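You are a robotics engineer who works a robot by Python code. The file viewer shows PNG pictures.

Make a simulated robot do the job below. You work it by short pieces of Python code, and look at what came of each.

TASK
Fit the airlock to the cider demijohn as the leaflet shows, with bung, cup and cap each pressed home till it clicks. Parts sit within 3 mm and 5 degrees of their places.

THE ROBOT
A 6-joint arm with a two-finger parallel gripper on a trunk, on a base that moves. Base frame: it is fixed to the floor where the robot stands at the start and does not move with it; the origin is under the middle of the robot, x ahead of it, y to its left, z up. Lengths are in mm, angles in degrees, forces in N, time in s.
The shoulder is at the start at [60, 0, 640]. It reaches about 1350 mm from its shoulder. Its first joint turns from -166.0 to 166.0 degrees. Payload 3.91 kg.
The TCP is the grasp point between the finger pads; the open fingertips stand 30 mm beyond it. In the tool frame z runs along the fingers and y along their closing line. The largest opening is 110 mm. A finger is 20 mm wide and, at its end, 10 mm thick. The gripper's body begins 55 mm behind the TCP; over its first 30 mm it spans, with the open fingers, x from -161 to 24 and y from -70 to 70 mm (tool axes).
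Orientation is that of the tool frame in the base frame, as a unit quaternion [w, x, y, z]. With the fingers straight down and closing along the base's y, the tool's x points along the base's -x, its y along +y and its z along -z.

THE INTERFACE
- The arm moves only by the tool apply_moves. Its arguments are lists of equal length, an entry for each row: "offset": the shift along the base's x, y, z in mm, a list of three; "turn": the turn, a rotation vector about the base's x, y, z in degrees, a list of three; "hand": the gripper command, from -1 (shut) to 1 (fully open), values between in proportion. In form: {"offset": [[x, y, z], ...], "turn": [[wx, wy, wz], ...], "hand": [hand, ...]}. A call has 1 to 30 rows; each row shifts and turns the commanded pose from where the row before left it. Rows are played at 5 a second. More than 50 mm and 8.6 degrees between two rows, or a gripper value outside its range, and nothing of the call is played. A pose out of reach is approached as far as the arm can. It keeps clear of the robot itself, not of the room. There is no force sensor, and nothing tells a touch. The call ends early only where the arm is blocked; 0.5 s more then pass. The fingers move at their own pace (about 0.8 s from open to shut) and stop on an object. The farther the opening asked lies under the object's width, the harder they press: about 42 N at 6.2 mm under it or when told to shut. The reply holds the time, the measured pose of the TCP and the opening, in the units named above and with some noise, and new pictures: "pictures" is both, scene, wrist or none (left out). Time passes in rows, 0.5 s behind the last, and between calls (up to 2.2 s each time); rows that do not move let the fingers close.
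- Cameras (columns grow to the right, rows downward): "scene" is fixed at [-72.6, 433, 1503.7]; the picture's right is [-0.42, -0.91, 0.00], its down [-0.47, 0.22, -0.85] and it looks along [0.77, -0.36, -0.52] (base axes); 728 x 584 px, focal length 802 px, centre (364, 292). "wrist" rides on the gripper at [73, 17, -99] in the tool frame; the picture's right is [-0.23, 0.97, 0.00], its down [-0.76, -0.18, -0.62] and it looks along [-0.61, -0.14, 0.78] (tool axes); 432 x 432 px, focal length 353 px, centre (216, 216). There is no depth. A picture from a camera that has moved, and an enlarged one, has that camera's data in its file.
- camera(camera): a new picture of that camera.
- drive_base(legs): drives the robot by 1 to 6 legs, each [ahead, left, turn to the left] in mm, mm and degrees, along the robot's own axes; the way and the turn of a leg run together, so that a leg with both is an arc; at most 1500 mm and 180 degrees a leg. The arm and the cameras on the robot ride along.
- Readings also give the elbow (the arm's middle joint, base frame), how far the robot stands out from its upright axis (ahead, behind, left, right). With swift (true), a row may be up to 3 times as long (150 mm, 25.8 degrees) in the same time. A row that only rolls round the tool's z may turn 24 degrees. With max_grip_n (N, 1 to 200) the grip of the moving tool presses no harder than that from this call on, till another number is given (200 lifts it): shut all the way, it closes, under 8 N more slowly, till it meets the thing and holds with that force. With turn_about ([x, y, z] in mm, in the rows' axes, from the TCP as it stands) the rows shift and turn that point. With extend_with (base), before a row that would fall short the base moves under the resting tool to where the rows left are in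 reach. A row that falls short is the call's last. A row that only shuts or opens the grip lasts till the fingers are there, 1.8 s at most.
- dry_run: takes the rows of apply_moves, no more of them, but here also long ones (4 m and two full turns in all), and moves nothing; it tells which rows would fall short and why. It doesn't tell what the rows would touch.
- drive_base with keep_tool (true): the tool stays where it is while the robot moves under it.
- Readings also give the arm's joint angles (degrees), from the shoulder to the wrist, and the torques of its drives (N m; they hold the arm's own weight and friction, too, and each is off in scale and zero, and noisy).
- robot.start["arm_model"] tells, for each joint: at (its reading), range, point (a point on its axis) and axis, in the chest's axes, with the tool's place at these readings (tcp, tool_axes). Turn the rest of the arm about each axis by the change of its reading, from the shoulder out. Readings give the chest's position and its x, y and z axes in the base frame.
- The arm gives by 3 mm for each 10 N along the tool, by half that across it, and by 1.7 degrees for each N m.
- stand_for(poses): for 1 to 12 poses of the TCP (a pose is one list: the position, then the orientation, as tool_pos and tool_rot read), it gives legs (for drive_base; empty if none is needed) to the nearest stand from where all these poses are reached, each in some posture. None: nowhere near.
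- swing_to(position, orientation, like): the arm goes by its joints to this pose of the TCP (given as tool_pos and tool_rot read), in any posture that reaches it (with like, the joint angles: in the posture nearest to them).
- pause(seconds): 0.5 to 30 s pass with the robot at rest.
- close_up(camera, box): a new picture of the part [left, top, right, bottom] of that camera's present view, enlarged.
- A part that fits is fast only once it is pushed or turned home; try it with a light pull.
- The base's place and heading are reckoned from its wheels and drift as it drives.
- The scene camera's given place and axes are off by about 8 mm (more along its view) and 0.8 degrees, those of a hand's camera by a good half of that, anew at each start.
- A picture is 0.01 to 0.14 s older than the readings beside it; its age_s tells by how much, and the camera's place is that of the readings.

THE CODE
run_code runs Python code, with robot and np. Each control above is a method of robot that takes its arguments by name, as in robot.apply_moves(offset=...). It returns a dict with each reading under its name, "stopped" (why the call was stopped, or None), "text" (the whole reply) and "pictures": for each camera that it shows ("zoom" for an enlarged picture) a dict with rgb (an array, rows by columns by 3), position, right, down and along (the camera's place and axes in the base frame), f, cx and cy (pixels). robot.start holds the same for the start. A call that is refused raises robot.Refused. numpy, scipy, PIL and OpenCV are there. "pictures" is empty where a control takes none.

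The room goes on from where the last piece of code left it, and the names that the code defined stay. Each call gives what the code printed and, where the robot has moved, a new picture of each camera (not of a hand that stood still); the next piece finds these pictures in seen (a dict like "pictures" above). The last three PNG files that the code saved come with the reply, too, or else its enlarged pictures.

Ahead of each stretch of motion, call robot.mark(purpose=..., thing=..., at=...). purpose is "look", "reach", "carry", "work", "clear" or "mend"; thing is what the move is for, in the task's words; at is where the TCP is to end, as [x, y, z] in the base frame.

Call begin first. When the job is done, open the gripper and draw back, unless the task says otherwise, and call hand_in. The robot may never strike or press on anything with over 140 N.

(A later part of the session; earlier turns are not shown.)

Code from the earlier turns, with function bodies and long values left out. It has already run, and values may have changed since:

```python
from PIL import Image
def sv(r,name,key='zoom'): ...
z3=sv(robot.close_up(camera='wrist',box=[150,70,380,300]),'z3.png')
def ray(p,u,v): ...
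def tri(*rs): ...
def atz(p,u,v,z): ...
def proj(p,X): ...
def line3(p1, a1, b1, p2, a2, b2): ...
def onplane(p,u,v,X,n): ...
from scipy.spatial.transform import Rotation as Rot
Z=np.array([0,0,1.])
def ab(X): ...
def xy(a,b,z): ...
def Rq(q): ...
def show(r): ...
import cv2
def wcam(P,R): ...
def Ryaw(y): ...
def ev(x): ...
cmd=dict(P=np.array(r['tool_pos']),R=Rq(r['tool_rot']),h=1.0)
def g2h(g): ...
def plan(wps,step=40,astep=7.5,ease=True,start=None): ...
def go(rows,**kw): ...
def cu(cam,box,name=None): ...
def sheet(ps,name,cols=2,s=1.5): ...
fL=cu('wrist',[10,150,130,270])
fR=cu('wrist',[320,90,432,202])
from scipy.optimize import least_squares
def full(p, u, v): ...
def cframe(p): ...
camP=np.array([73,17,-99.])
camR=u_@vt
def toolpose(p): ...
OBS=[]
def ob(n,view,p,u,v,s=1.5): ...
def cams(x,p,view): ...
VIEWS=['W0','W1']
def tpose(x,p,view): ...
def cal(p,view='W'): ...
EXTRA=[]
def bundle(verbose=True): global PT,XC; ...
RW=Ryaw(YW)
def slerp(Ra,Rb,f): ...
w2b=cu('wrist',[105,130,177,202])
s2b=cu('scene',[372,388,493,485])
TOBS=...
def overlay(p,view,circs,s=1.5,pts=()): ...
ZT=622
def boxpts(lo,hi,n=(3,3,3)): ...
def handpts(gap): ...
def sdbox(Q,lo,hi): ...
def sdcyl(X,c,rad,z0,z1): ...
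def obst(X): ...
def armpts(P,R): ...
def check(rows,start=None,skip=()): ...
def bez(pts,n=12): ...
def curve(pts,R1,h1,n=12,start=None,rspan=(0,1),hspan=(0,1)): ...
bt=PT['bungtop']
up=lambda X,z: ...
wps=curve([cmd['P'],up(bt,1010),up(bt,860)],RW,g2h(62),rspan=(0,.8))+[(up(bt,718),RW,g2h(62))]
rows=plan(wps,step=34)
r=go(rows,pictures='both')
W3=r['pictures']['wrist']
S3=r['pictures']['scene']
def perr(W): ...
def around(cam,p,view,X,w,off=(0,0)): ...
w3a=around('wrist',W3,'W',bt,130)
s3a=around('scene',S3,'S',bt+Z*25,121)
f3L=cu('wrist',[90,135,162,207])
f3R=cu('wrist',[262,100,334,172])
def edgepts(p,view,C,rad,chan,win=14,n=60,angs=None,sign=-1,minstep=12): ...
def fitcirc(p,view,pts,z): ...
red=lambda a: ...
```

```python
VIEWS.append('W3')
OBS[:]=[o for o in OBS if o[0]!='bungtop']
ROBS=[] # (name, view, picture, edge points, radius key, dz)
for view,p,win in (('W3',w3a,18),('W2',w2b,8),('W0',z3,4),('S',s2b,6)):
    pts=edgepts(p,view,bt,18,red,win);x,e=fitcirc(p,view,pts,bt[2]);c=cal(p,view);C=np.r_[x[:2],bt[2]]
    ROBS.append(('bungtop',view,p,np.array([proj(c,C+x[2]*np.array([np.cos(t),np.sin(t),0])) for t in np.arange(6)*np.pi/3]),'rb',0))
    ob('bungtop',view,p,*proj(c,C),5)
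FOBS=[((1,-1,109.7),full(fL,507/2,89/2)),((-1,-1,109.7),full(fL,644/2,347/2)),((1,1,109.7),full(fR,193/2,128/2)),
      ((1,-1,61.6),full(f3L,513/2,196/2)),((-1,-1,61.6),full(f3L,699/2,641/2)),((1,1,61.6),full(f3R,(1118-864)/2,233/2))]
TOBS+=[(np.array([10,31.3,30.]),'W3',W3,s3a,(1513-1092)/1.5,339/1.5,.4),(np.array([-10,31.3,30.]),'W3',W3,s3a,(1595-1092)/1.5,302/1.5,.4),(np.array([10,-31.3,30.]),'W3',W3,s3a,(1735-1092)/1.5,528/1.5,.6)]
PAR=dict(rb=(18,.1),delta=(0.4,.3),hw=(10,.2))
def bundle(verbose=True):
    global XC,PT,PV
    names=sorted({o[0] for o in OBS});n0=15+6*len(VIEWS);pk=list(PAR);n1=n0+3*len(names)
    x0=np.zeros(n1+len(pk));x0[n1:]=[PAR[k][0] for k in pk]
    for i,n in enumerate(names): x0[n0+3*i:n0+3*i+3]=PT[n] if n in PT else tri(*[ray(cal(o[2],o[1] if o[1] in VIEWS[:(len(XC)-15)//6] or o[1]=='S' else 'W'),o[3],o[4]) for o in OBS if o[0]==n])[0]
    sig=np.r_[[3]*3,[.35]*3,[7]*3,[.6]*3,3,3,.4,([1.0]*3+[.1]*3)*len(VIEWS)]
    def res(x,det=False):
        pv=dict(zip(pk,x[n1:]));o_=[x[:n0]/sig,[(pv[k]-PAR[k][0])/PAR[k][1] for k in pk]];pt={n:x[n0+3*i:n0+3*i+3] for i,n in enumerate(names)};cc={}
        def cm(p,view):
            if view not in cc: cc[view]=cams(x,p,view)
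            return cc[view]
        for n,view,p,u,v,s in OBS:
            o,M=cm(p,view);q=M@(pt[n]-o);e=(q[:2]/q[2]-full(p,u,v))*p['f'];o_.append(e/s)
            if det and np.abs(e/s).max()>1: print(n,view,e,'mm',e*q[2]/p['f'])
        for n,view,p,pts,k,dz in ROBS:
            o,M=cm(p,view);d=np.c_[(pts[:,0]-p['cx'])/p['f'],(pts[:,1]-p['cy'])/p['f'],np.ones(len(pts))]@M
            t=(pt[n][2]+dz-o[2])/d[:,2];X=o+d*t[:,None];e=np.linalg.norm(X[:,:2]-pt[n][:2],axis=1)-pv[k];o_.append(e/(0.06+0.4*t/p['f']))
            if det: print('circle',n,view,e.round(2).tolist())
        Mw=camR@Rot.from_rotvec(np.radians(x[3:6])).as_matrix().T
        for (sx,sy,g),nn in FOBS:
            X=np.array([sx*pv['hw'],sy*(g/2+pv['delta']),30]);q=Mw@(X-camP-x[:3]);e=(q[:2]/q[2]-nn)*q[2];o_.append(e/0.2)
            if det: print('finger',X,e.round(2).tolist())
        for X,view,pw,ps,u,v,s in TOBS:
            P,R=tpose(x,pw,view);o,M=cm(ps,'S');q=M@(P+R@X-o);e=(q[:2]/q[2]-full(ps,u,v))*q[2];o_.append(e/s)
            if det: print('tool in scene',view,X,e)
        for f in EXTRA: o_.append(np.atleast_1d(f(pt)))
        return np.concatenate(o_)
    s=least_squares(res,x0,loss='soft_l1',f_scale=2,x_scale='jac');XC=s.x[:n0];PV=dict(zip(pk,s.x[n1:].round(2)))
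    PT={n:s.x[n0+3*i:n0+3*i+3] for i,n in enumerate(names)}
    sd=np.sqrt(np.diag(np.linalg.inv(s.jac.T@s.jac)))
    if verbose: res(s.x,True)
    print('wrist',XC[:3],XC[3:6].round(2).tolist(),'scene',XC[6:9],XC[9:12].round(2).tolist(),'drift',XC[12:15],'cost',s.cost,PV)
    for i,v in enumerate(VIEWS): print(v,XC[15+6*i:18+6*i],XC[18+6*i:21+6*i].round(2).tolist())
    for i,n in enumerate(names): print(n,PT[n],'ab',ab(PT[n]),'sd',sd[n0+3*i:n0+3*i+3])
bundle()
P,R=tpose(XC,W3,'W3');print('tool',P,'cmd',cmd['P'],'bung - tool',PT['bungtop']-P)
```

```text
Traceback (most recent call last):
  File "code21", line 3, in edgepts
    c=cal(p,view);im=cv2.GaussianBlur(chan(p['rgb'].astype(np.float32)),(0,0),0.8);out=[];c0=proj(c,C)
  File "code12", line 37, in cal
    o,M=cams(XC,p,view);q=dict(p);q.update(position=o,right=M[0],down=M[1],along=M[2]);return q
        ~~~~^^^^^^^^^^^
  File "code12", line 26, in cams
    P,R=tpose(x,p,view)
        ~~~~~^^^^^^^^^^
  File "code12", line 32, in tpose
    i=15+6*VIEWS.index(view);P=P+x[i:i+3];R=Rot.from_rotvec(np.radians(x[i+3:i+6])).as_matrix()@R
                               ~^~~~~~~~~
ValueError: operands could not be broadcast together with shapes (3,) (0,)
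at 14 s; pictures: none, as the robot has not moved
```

```python
def addview(v):
    global XC
    if v not in VIEWS: VIEWS.append(v)
    XC=np.r_[XC,np.zeros(15+6*len(VIEWS)-len(XC))]
addview('W3')
ROBS=[]
for view,p,win in (('W3',w3a,18),('W2',w2b,8),('W0',z3,4),('S',s2b,6)):
    pts=edgepts(p,view,bt,18,red,win);x,e=fitcirc(p,view,pts,bt[2]);c=cal(p,view);C=np.r_[x[:2],bt[2]]
    ROBS.append(('bungtop',view,p,np.array([proj(c,C+x[2]*np.array([np.cos(t),np.sin(t),0])) for t in np.arange(6)*np.pi/3]),'rb',0))
    ob('bungtop',view,p,*proj(c,C),5)
FOBS=[((1,-1,109.7),full(fL,507/2,89/2)),((-1,-1,109.7),full(fL,644/2,347/2)),((1,1,109.7),full(fR,193/2,128/2)),
      ((1,-1,61.6),full(f3L,513/2,196/2)),((-1,-1,61.6),full(f3L,699/2,641/2)),((1,1,61.6),full(f3R,(1118-864)/2,233/2))]
TOBS+=[(np.array([10,31.3,30.]),'W3',W3,s3a,(1513-1092)/1.5,339/1.5,.4),(np.array([-10,31.3,30.]),'W3',W3,s3a,(1595-1092)/1.5,302/1.5,.4),(np.array([10,-31.3,30.]),'W3',W3,s3a,(1735-1092)/1.5,528/1.5,.6)]
PAR=dict(rb=(18,.1),delta=(0.4,.3),hw=(10,.2))
def bundle(verbose=True):
    global XC,PT,PV
    names=sorted({o[0] for o in OBS});n0=15+6*len(VIEWS);pk=list(PAR);n1=n0+3*len(names)
    x0=np.zeros(n1+len(pk));x0[:n0]=XC;x0[n1:]=[PAR[k][0] for k in pk]
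    for i,n in enumerate(names): x0[n0+3*i:n0+3*i+3]=PT[n] if n in PT else tri(*[ray(cal(o[2],o[1]),o[3],o[4]) for o in OBS if o[0]==n])[0]
    sig=np.r_[[3]*3,[.35]*3,[7]*3,[.6]*3,3,3,.4,([1.0]*3+[.1]*3)*len(VIEWS)]
    def res(x,det=False):
        pv=dict(zip(pk,x[n1:]));o_=[x[:n0]/sig,[(pv[k]-PAR[k][0])/PAR[k][1] for k in pk]];pt={n:x[n0+3*i:n0+3*i+3] for i,n in enumerate(names)};cc={}
        def cm(p,view):
            if view not in cc: cc[view]=cams(x,p,view)
            return cc[view]
        for n,view,p,u,v,s in OBS:
            o,M=cm(p,view);q=M@(pt[n]-o);e=(q[:2]/q[2]-full(p,u,v))*p['f'];o_.append(e/s)
            if det and np.abs(e/s).max()>1: print(n,view,e,'mm',e*q[2]/p['f'])
        for n,view,p,pts,k,dz in ROBS:
            o,M=cm(p,view);d=np.c_[(pts[:,0]-p['cx'])/p['f'],(pts[:,1]-p['cy'])/p['f'],np.ones(len(pts))]@M
            t=(pt[n][2]+dz-o[2])/d[:,2];X=o+d*t[:,None];e=np.linalg.norm(X[:,:2]-pt[n][:2],axis=1)-pv[k];o_.append(e/(0.06+0.4*t/p['f']))
            if det: print('circle',n,view,e.round(2).tolist())
        Mw=camR@Rot.from_rotvec(np.radians(x[3:6])).as_matrix().T
        for (sx,sy,g),nn in FOBS:
            X=np.array([sx*pv['hw'],sy*(g/2+pv['delta']),30]);q=Mw@(X-camP-x[:3]);e=(q[:2]/q[2]-nn)*q[2];o_.append(e/0.2)
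            if det: print('finger',X,e.round(2).tolist())
        for X,view,pw,ps,u,v,s in TOBS:
            P,R=tpose(x,pw,view);o,M=cm(ps,'S');q=M@(P+R@X-o);e=(q[:2]/q[2]-full(ps,u,v))*q[2];o_.append(e/s)
            if det: print('tool in scene',view,X,e)
        for f in EXTRA: o_.append(np.atleast_1d(f(pt)))
        return np.concatenate(o_)
    s=least_squares(res,x0,loss='soft_l1',f_scale=2,x_scale='jac');XC=s.x[:n0];PV=dict(zip(pk,s.x[n1:].round(2).tolist()))
    PT={n:s.x[n0+3*i:n0+3*i+3] for i,n in enumerate(names)}
    sd=np.sqrt(np.diag(np.linalg.inv(s.jac.T@s.jac)))
    if verbose: res(s.x,True)
    print('wrist',XC[:3],XC[3:6].round(2).tolist(),'scene',XC[6:9],XC[9:12].round(2).tolist(),'drift',XC[12:15],'cost',s.cost,PV)
    for i,v in enumerate(VIEWS): print(v,XC[15+6*i:18+6*i],XC[18+6*i:21+6*i].round(2).tolist())
    for i,n in enumerate(names): print(n,PT[n],'ab',ab(PT[n]),'sd',sd[n0+3*i:n0+3*i+3])
bundle()
P,R=tpose(XC,W3,'W3');print('tool',P,'cmd',cmd['P'],'bung - tool',PT['bungtop']-P)
```

```text
tabc W0 [-0.5  1.9] mm [-0.9  3.4]
circle bungtop W3 [-0.03, -0.05, -0.04, -0.02, -0.04, -0.03]
circle bungtop W2 [0.02, 0.01, 0.03, 0.04, 0.01, 0.02]
circle bungtop W0 [0.06, 0.02, -0.03, 0.02, 0.13, 0.12]
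circle bungtop S [0.02, 0.07, 0.02, -0.01, 0.02, -0.01]
finger [  9.8 -55.7  30. ] [-0.02, -0.01]
finger [ -9.8 -55.7  30. ] [0.0, 0.0]
finger [ 9.8 55.7 30. ] [-0.02, -0.08]
finger [  9.8 -31.7  30. ] [0.02, -0.03]
finger [ -9.8 -31.7  30. ] [0.07, 0.12]
finger [ 9.8 31.7 30. ] [-0.1, 0.04]
tool in scene W0 [ 10. -55.  30.] [-0.5  0.9]
tool in scene W0 [-10. -55.  30.] [-0.7 -0.8]
tool in scene W0 [10. 55. 30.] [1.2 0.2]
tool in scene W1 [  0. -63.  30.] [-0.8 -1.7]
tool in scene W2 [10. 55. 30.] [-0.2  0.3]
tool in scene W2 [-10.  55.  30.] [ 0.2 -0.3]
tool in scene W2 [  0. -63.  30.] [ 0.  -0.8]
tool in scene W3 [10.  31.3 30. ] [-0.4  0.5]
tool in scene W3 [-10.   31.3  30. ] [ 0.4 -0.1]
tool in scene W3 [ 10.  -31.3  30. ] [-0.7 -0.9]
wrist [-1.6  1.7 -5. ] [0.12, 0.19, -0.26] scene [-0.6  7.   4.6] [0.23, -0.98, -0.17] drift [ 1.4  0.3 -0. ] cost 23.177945299482293 {'rb': 17.97, 'delta': 0.89, 'hw': 9.76}
W0 [0.1 0.  0.4] [0.01, 0.0, -0.0]
W1 [-0.8  0.2 -1. ] [0.04, 0.05, -0.03]
W2 [ 0.4 -0.1 -0.8] [0.03, -0.05, 0.0]
W3 [ 0.2 -0.2  1.4] [-0.0, -0.02, 0.0]
blk++ [817.3 110.1 646.8] ab [443.  695.4 646.8] sd [0.9 0.8 1.4]
blk++b [817.3 110.  619.5] ab [443.1 695.3 619.5] sd [0.9 0.8 1.8]
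blk+- [750.   68.4 646.9] ab [431.5 617.1 646.9] sd [0.9 0.9 1.4]
bungtop [811.6 -75.2 654. ] ab [580.9 571.5 654. ] sd [0.8 0.8 1.2]
captop [928.6 170.9 631.3] ab [468.3 819.7 631.3] sd [2.5 1.  2.4]
cuptop [762.1 123.3 729.4] ab [397.4 661.8 729.4] sd [1.6 0.9 1.6]
greentop [770.8   4.7 673.1] ab [493.6 592.  673.1] sd [0.8 0.8 1.2]
leafL [888.8 367.4 882.7] ab [292.5 916.  882.7] sd [0.9 0.9 1.2]
leafR [1154.8   42.1  882.8] ab [712.7 909.4 882.8] sd [1.2 1.6 1.2]
neck [950.5  -0.5 918.7] ab [613.4 725.9 918.7] sd [1.3 1.2 1.4]
tabc [ 865.6 -221.3  618.9] ab [727.4 518.5 618.9] sd [1.3 1.6 1.8]
tool [809.4 -78.2 716.6] cmd [811.5 -74.8 718. ] bung - tool [  2.2   3.  -62.6]
at 14 s; pictures: none, as the robot has not moved
```

```python
ZT=619.8;bt=PT['bungtop'];cmd['P']=P.copy()
def hold(h,n=1): return dict(offset=[[0,0,0]]*n,turn=[[0,0,0]]*n,hand=[h]*n)
def cat(*rs): return {k:sum((list(x[k]) for x in rs),[]) for k in('offset','turn','hand')}
robot.mark(purpose='reach',thing='bung',at=[float(bt[0]),float(bt[1]),672.0])
rows=cat(plan([(up(bt,692),RW,g2h(54)),(up(bt,672),RW,g2h(48))],step=16),hold(g2h(48)),hold(g2h(28)))
r=go(rows,pictures='both');show(r)
W4=r['pictures']['wrist'];S4=r['pictures']['scene'];perr(W4)
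w4a=around('wrist',W4,'W',bt,150);s4a=around('scene',S4,'S',bt+Z*10,121)
sheet([overlay(w4a,'W',[(bt,18),(bt,5.8),(up(bt,ZT),14.2)],2),overlay(s4a,'S',[(bt,18),(up(bt,ZT),14.2)],1.5)],'g.png',s=1)
Image.open('g.png').save('g4.png')
```

```text
stopped None
time 15.7
tool_pos [812.7, -73.6, 672.9]
tool_rot [-0.001, 0.643, 0.765, -0.001]
finger_gap 33.9
joint angles [56.6, 23.7, 0.0, 102.0, 0.1, 54.2, 63.4]
joint torques [0.86, -41.97, -0.01, -19.09, -0.42, 0.06, 0.1]
elbow [357.4, 61.3, 1162.9]
robot x, y, heading [41.8, 105.7, 39.8]
cam-derived [811.9 -74.  673.5] err [0.3 1.2 1.5] [0.15, 0.3, -0.12] | read err [1.1 1.6 0.9] [-0.01, 0.16, -0.1]
at 16 s; pictures: scene, wrist
```

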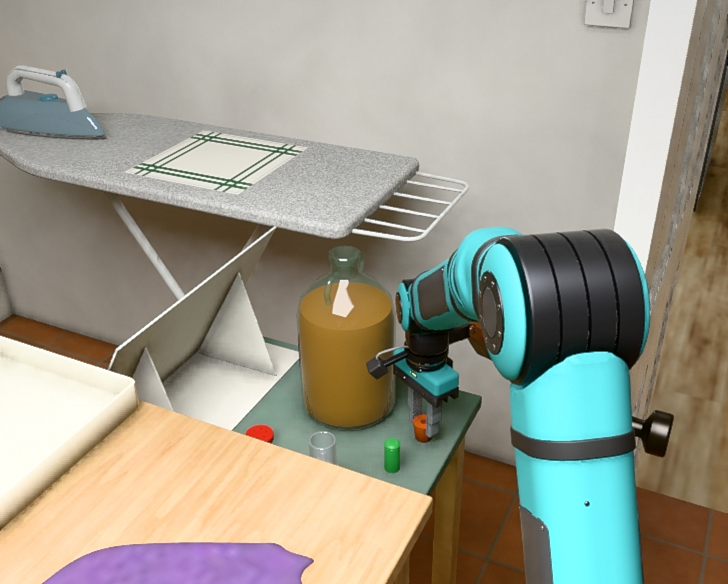

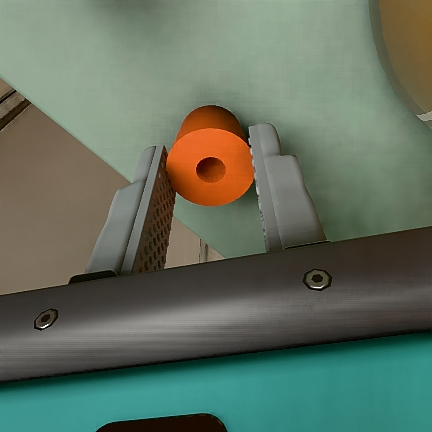

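View /workdir/runs/start0/g.png

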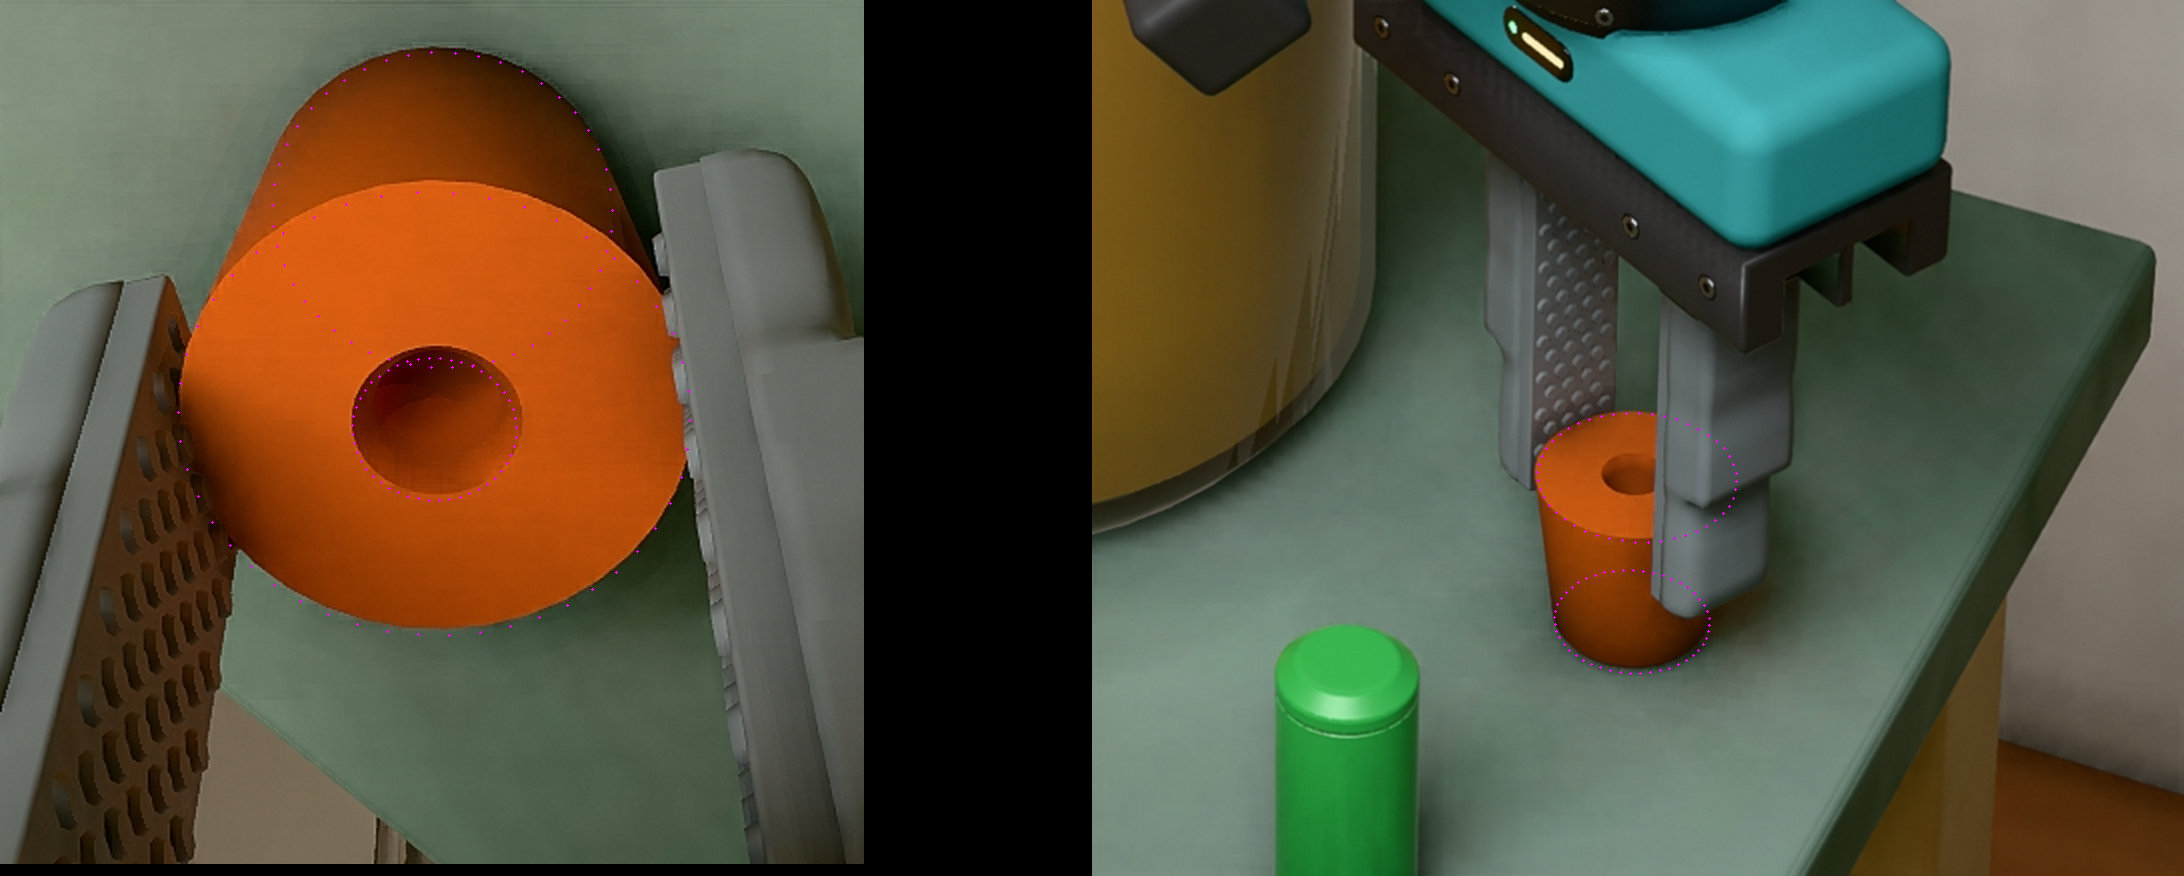

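```python
def toolcam(p):
    q=dict(p);M=camR@Rot.from_rotvec(np.radians(XC[3:6])).as_matrix().T
    q.update(position=camP+XC[:3],right=M[0],down=M[1],along=M[2]);return q
def fit3(c,sets,x0,tilt=True,down=1):
    """sets: (pts, radius, depth along the part's axis); c: camera. axis ~ down*z"""
    def res(x):
        ax=np.array([x[3],x[4],down]) if tilt else np.array([0,0,down*1.]);ax=ax/np.linalg.norm(ax);o=[]
        for pts,rad,dz in sets:
            C=x[:3]+ax*dz;d=np.array([ray(c,u,v)[1] for u,v in pts]);t=((C-c['position'])@ax)/(d@ax);X=c['position']+d*t[:,None]
            o.append(np.linalg.norm(X-C,axis=1)-rad)
        return np.concatenate(o+[x[3:]*0.01])
    s=least_squares(res,np.r_[x0,0,0],loss='cauchy',f_scale=.08,x_scale=[1,1,1,.02,.02])
    return s.x[:3],np.degrees(s.x[3:]),np.median(np.abs(s.fun))
def heldbung(p):
    P,R=toolpose(p);C=P+R@np.array([0,0,19.3])
    pts=edgepts(p,'W',C,18,red,10,n=90);hole=edgepts(p,'W',C,5.9,red,8,n=30,sign=1)
    x,t,e=fit3(toolcam(p),[(pts,17.97,0)],[0,0,19.]);x2,t2,e2=fit3(toolcam(p),[(pts,17.97,0)],[0,0,19.],tilt=False)
    print('bung in tool',x.round(2).tolist(),'tilt',t,e,'| level',x2.round(2).tolist(),e2);return x2
hb=heldbung(w4a)
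nk=PT['neck']
tgt=nk-RW.apply(hb*[1,1,0]);print(tgt)
wps=[(up(cmd['P'],850),RW,cmd['h'])]+curve([up(cmd['P'],850),up(cmd['P'],1030),up(tgt,1060),up(tgt,980)],RW,cmd['h'],n=16)
rows=plan(wps,step=36);check(rows)
for w in wps: print(w[0],np.linalg.norm((w[0]-nk)[:2]).round(),(w[0][2]-53).round())
```

```text
bung in tool [-0.19, 0.04, 18.95] tilt [-0.1 -0.5] 0.026857578353379097 | level [-0.16, 0.05, 18.91] 0.040764238940141695
[950.4  -0.3 918.7]
15 rows; reach 1037 [((14.7, 3), ('body', 'jar')), ((20.4, 0), ('wrist', 'jar')), ((29.0, 14), ('fing', 'jar')), ((29.8, 2), ('cam', 'jar')), ((33.4, 0), ('fore', 'jar')), ((33.4, 2), ('fore', 'door')), ((47.8, 0), ('box', 'jar'))]
[811.6 -75.2 850. ] 158.0 797.0
[813.1 -74.4 882. ] 156.0 829.0
[817.5 -72.  910.5] 151.0 858.0
[824.4 -68.3 935.7] 143.0 883.0
[833.3 -63.5 957.5] 133.0 904.0
[843.8 -57.8 976. ] 121.0 923.0
[855.5 -51.5 991.3] 108.0 938.0
[ 868.   -44.8 1003.5] 94.0 950.0
[ 881.   -37.8 1012.5] 79.0 960.0
[ 893.9  -30.8 1018.5] 64.0 965.0
[ 906.5  -24.  1021.5] 50.0 968.0
[ 918.2  -17.7 1021.6] 37.0 969.0
[ 928.7  -12.  1018.8] 25.0 966.0
[ 937.6   -7.3 1013.1] 15.0 960.0
[ 944.5   -3.6 1004.8] 7.0 952.0
[948.9  -1.2 993.7] 2.0 941.0
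[950.4  -0.3 980. ] 0.0 927.0
at 16 s; pictures: none, as the robot has not moved
```

```python
h=cmd['h']
wps=[(up(cmd['P'],850),RW,h)]+curve([up(cmd['P'],850),up(cmd['P'],1030),up(tgt,1060),up(tgt,992)],RW,h,n=16)
rows=cat(plan(wps,step=36),dict(offset=[[0,0,-8]],turn=[[0,0,0]],hand=[h]))
robot.mark(purpose='carry',thing='bung',at=[float(tgt[0]),float(tgt[1]),954.5])
r=go(rows,pictures='both');show(r)
W5=r['pictures']['wrist'];S5=r['pictures']['scene'];perr(W5)
w5a=around('wrist',W5,'W',nk+Z*15,170);s5a=around('scene',S5,'S',nk+Z*18,90)
hb5=heldbung(w5a)
P,R=toolpose(W5);b5=P+R@hb5
ncs=[(nk,18),(nk-Z*2,24.8,(0,255,255)),(nk-Z*17,16.4,(255,255,0)),(nk-Z*17,11.7,(255,0,0))]
sheet([overlay(w5a,'W',ncs,2),overlay(s5a,'S',ncs+[(b5,18,(0,255,0)),(b5-Z*34,14.1,(0,255,0))],1.5)],'g5.png',s=1)
```

```text
stopped None
time 19.4
tool_pos [953.7, 3.0, 983.3]
tool_rot [-0.002, 0.643, 0.765, -0.001]
finger_gap 33.6
joint angles [49.2, 28.8, 0.0, 60.2, 0.1, 91.1, 70.9]
joint torques [0.39, -49.39, 0.27, -21.92, -0.56, 0.05, 0.16]
elbow [408.7, 88.2, 1135.1]
robot x, y, heading [41.8, 105.7, 39.8]
cam-derived [953.9   1.6 983.3] err [ 3.5  2.  -0.7] [0.22, 0.43, -0.15] | read err [ 3.3  3.3 -0.7] [0.06, 0.25, -0.1]
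bung in tool [-0.2, 0.03, 18.91] tilt [-0.1 -0.9] 0.03731697526087174 | level [-0.17, 0.03, 18.96] 0.04614134791001945
at 19 s; pictures: scene, wrist
```

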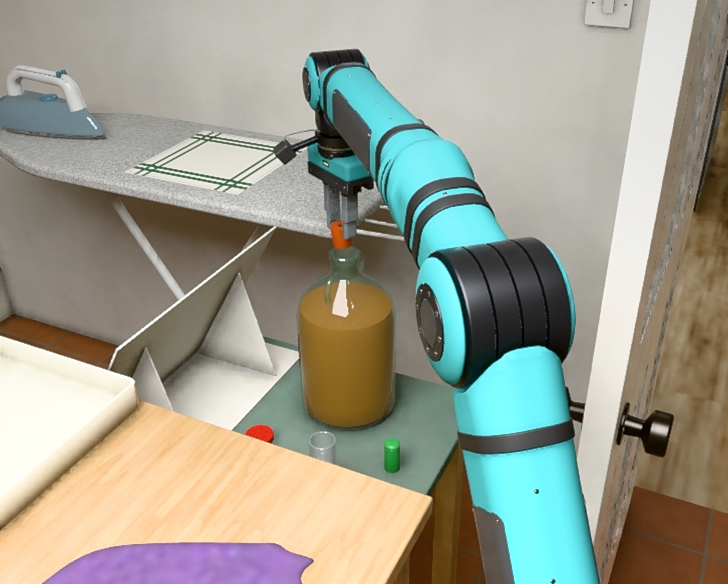

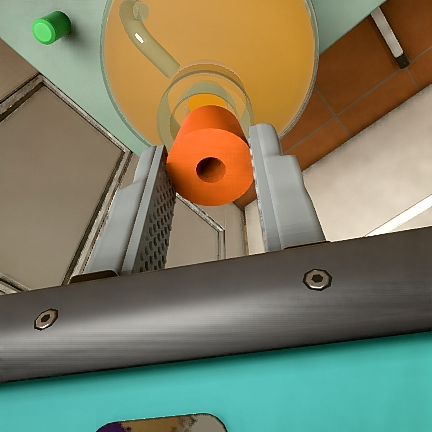

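View /workdir/runs/start0/g5.png

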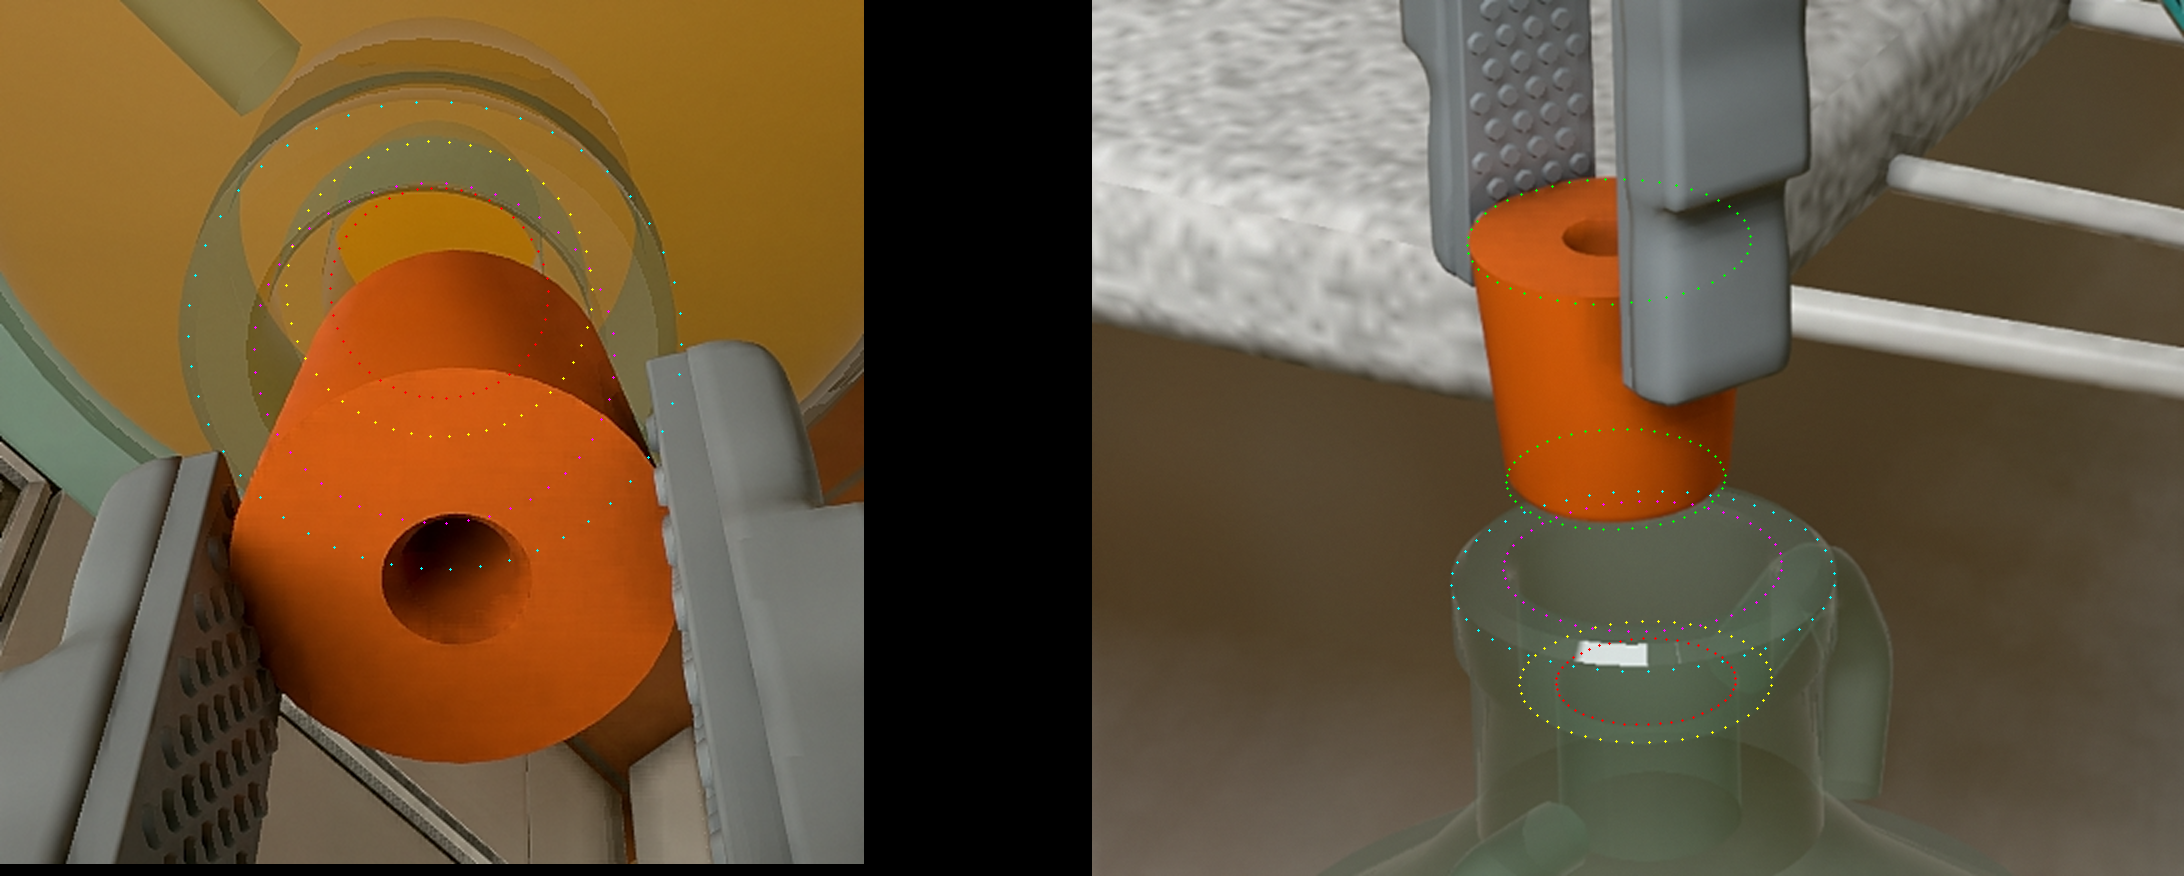

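```python
cmd['R']=Rot.from_rotvec(np.radians([.12,.27,-.1]))*cmd['R']
cmd['P']=np.array([tgt[0]+3.9,tgt[1]+1.6,983.6])
rows=plan([(up(tgt,978),RW,h),(up(tgt,964),RW,h)],step=7,ease=False)
print(np.array(rows['offset']))
r=go(rows,pictures='both');show(r)
W6=r['pictures']['wrist'];S6=r['pictures']['scene'];perr(W6)
w6a=around('wrist',W6,'W',nk+Z*8,170);s6a=around('scene',S6,'S',nk+Z*8,90)
hb6=heldbung(w6a)
P,R=toolpose(W6);b6=P+R@hb6;print(b6-nk)
sheet([overlay(w6a,'W',ncs,2),overlay(s6a,'S',ncs+[(b6,18,(0,255,0)),(b6-Z*34,14.1,(0,255,0))],1.5)],'g5.png',s=1)
```

```text
[[-2.9 -1.2 -4.2]
 [-1.  -0.4 -4.9]
 [ 0.   0.  -5.3]
 [ 0.   0.  -5.3]]
stopped None
time 20.5
tool_pos [949.3, -0.5, 964.3]
tool_rot [0.003, 0.643, 0.765, 0.001]
finger_gap 33.6
joint angles [49.3, 27.7, 0.0, 63.8, -0.1, 88.0, 70.8]
joint torques [0.55, -47.84, 0.84, -20.45, -0.55, 0.35, 0.11]
elbow [399.3, 86.1, 1145.2]
robot x, y, heading [41.8, 105.7, 39.8]
cam-derived [950.1  -0.2 964.5] err [-0.3  0.1  0.5] [-0.11, -0.13, -0.11] | read err [-1.1 -0.2  0.3] [-0.13, -0.34, -0.1]
bung in tool [-0.2, 0.01, 18.92] tilt [-0.2 -0.8] 0.02945073830335687 | level [-0.12, 0.04, 18.89] 0.0468457090274228
[-0.3  0.1 26.9]
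at 20 s; pictures: scene, wrist
```

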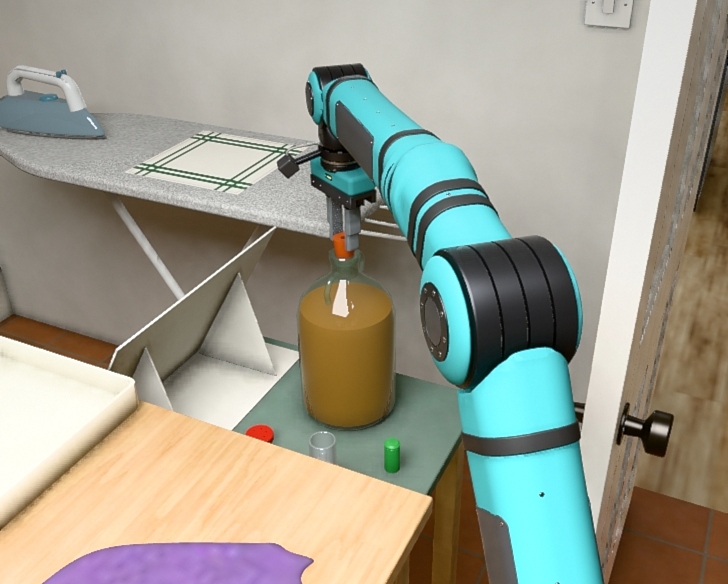

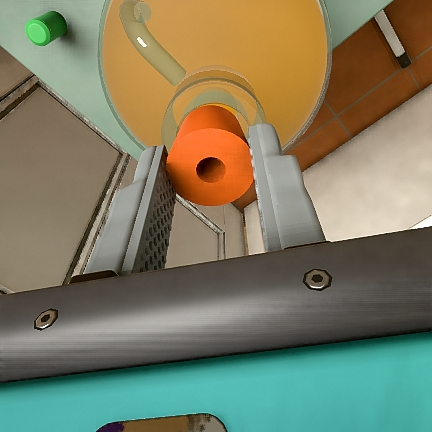

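View /workdir/runs/start0/g5.png

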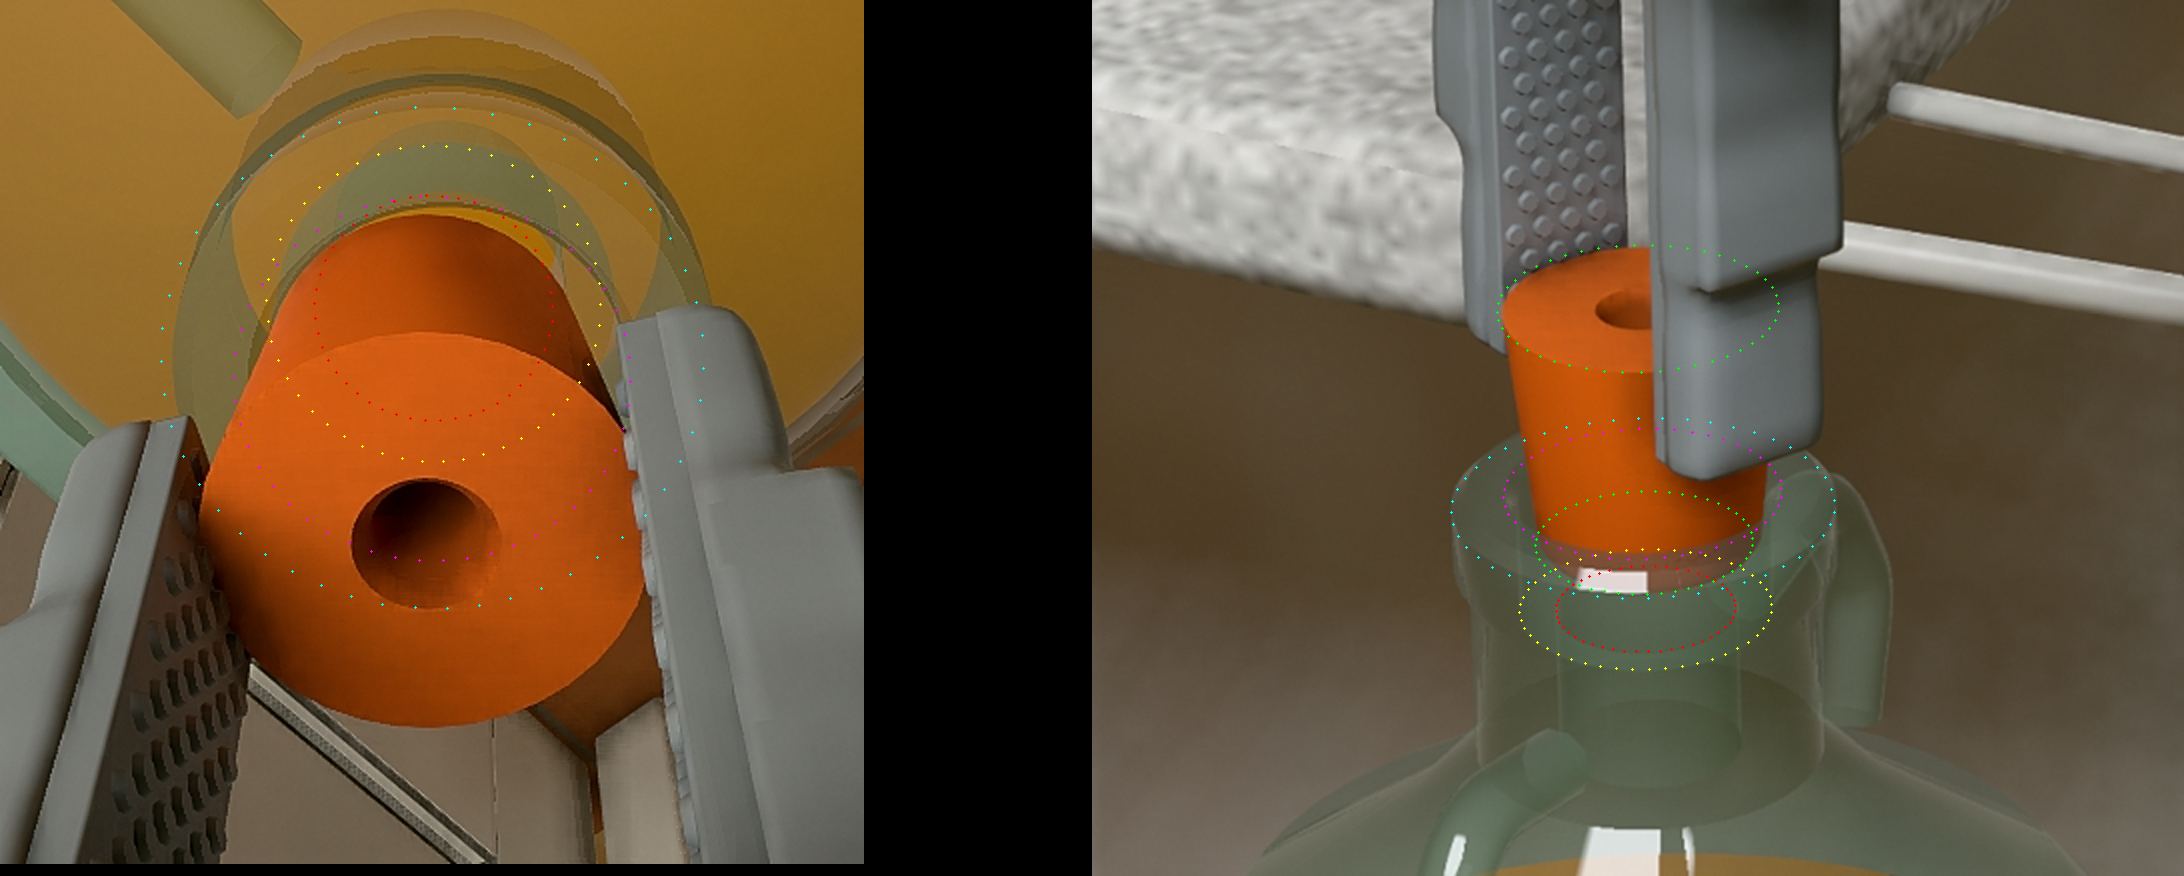

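```python
robot.mark(purpose='work',thing='bung',at=[float(nk[0]),float(nk[1]),954.5])
rows=dict(offset=[[0.7,0,-4],[0,0,-4],[0,0,-4],[0,0,-3],[0,0,-3],[0,0,0]],turn=[[0,0,0]]*6,hand=[h]*6)
r=go(rows,pictures='both');show(r)
W7=r['pictures']['wrist'];S7=r['pictures']['scene'];perr(W7)
w7a=around('wrist',W7,'W',nk+Z*8,170);s7a=around('scene',S7,'S',nk+Z*8,90)
hb7=heldbung(w7a)
P,R=toolpose(W7);b7=P+R@hb7;print(b7-nk)
bs=nk+Z*17
sheet([overlay(w7a,'W',ncs,2),overlay(s7a,'S',ncs+[(bs,18,(0,255,0)),(bs-Z*34,14.1,(0,255,0))],1.5)],'g5.png',s=1)
```

```text
stopped None
time 21.7
tool_pos [950.2, -0.2, 953.8]
tool_rot [0.005, 0.643, 0.766, 0.002]
finger_gap 33.6
joint angles [49.3, 27.8, 0.0, 64.9, 0.0, 86.5, 70.8]
joint torques [-0.82, -36.96, 0.53, -12.09, -0.43, 1.56, 0.19]
elbow [399.3, 86.1, 1145.2]
robot x, y, heading [41.9, 105.6, 39.8]
cam-derived [951.6   0.9 954.4] err [0.5 1.2 8.4] [-0.12, -0.5, -0.04] | read err [-0.9  0.1  7.8] [-0.19, -0.59, -0.02]
bung in tool [-0.28, 0.04, 19.07] tilt [ 0.1 -0.4] 0.02936411508234471 | level [-0.3, 0.03, 19.16] 0.03446086862729025
[ 1.4  1.  16.6]
at 22 s; pictures: scene, wrist
```

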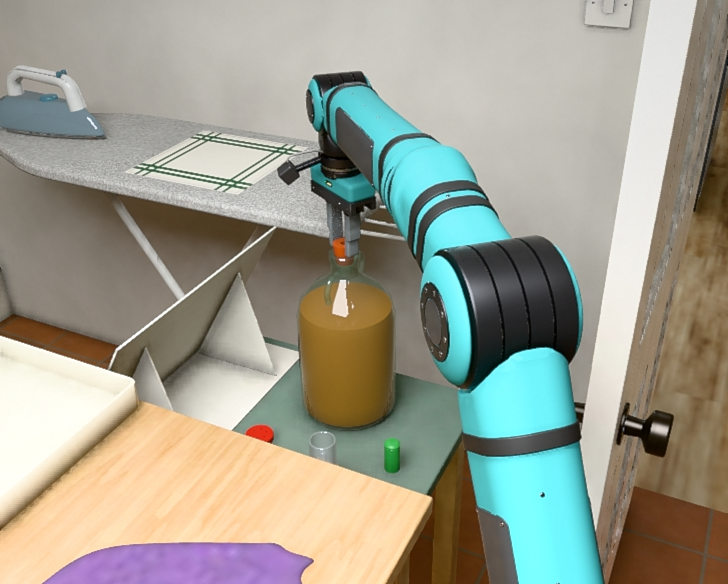

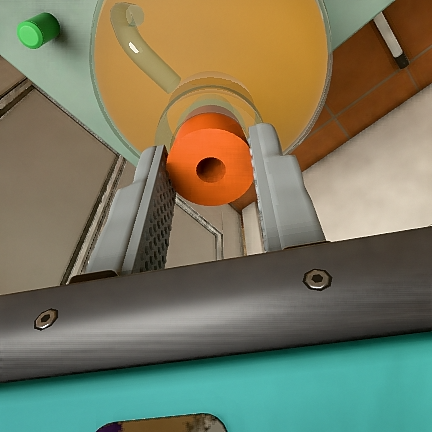

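View /workdir/runs/start0/g5.png

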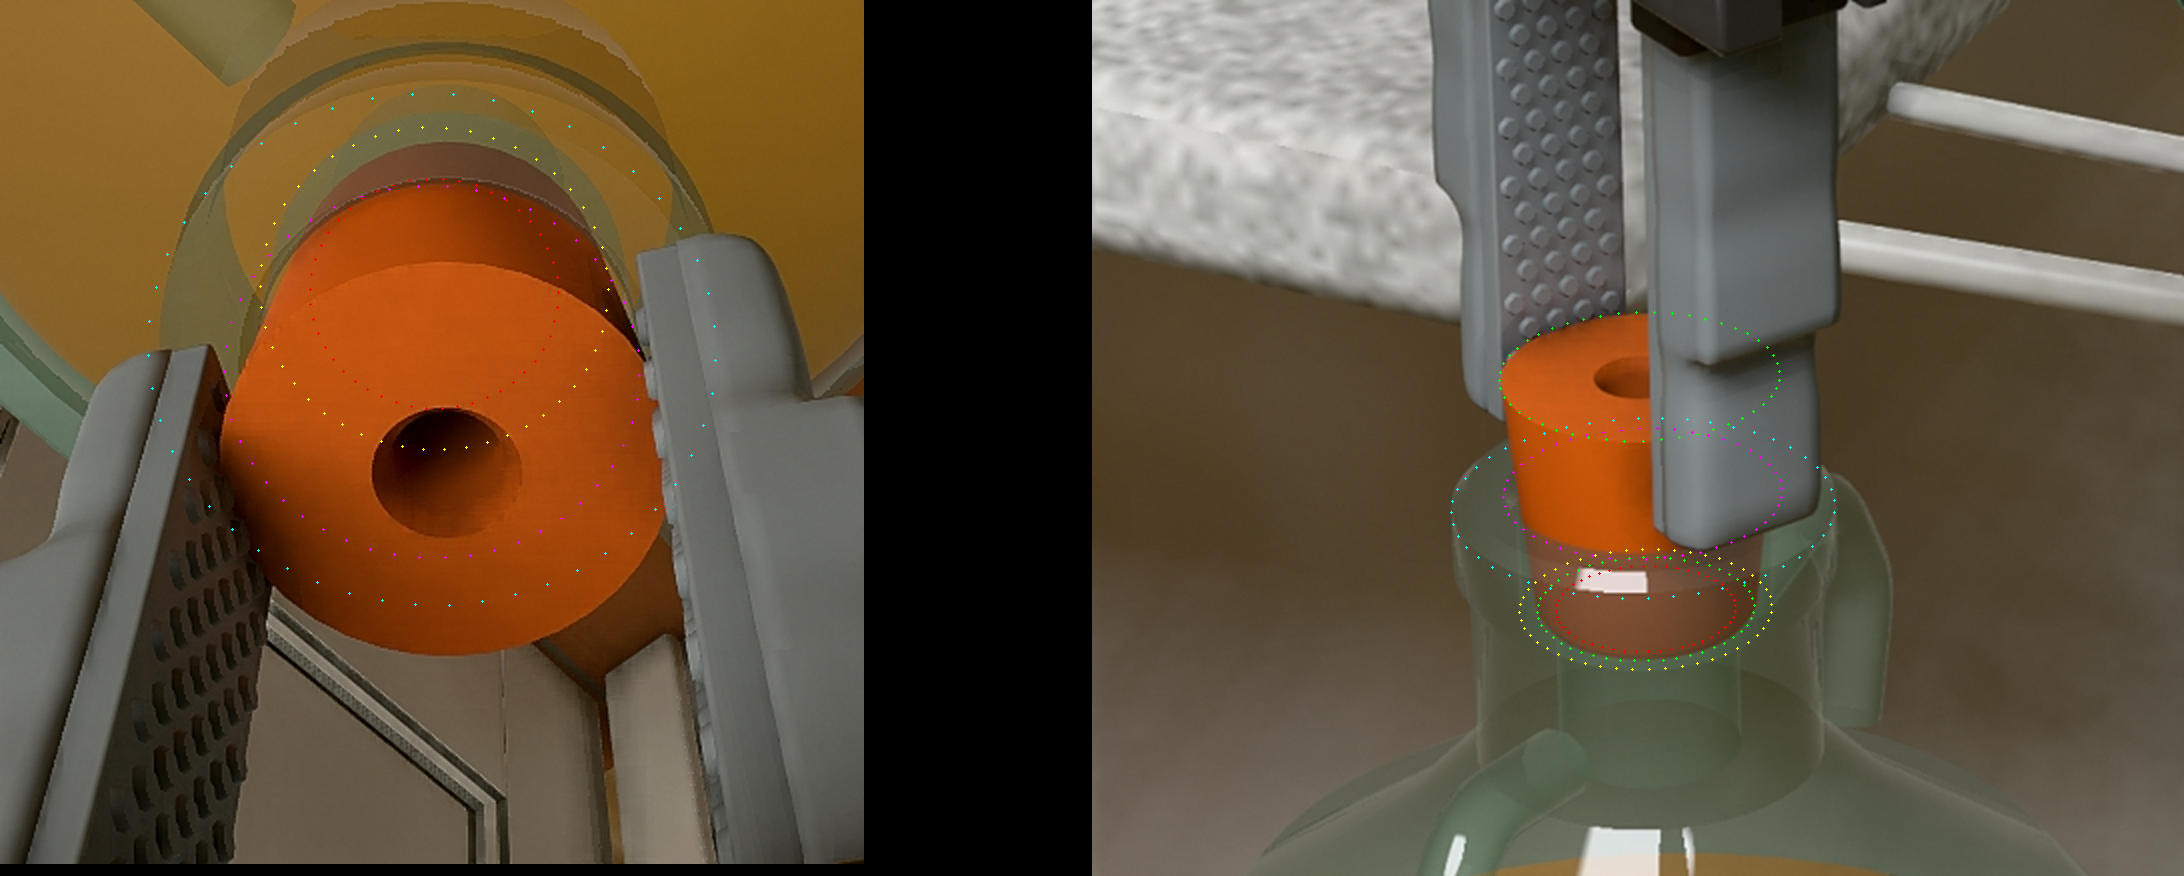

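```python
dz=958.5-cmd['P'][2]
rows=dict(offset=[[0,0,dz*.4],[0,0,dz*.35],[0,0,dz*.25]],turn=[[0,0,0]]*3,hand=[h]*3)
r=go(rows,pictures='both');show(r)
W8=r['pictures']['wrist'];S8=r['pictures']['scene'];perr(W8)
w8a=around('wrist',W8,'W',nk+Z*8,170);s8a=around('scene',S8,'S',nk+Z*8,90)
hb8=heldbung(w8a)
sheet([overlay(s7a,'S',[(bs,18,(0,255,0)),(bs-Z*34,14.1,(0,255,0))],1.3),overlay(s8a,'S',[(bs,18,(0,255,0)),(bs-Z*34,14.1,(0,255,0))],1.3)],'g5.png',s=1)
```

```text
stopped None
time 22.7
tool_pos [950.4, -0.2, 953.9]
tool_rot [0.002, 0.643, 0.766, 0.002]
finger_gap 33.6
joint angles [49.4, 27.6, 0.0, 64.9, 0.0, 86.6, 70.8]
joint torques [1.91, -58.66, 0.36, -28.78, -0.59, 0.16, 0.04]
elbow [398.3, 92.1, 1142.5]
robot x, y, heading [41.7, 105.7, 39.8]
cam-derived [949.8  -0.  955.3] err [-1.3  0.3 -3.2] [-0.11, -0.38, -0.07] | read err [-0.7  0.1 -4.6] [0.03, -0.32, -0.02]
bung in tool [-0.21, 0.03, 18.94] tilt [ 0.2 -0.2] 0.02879968982441916 | level [-0.26, 0.01, 19.06] 0.03508906302456616
at 23 s; pictures: scene, wrist, g5.png
```

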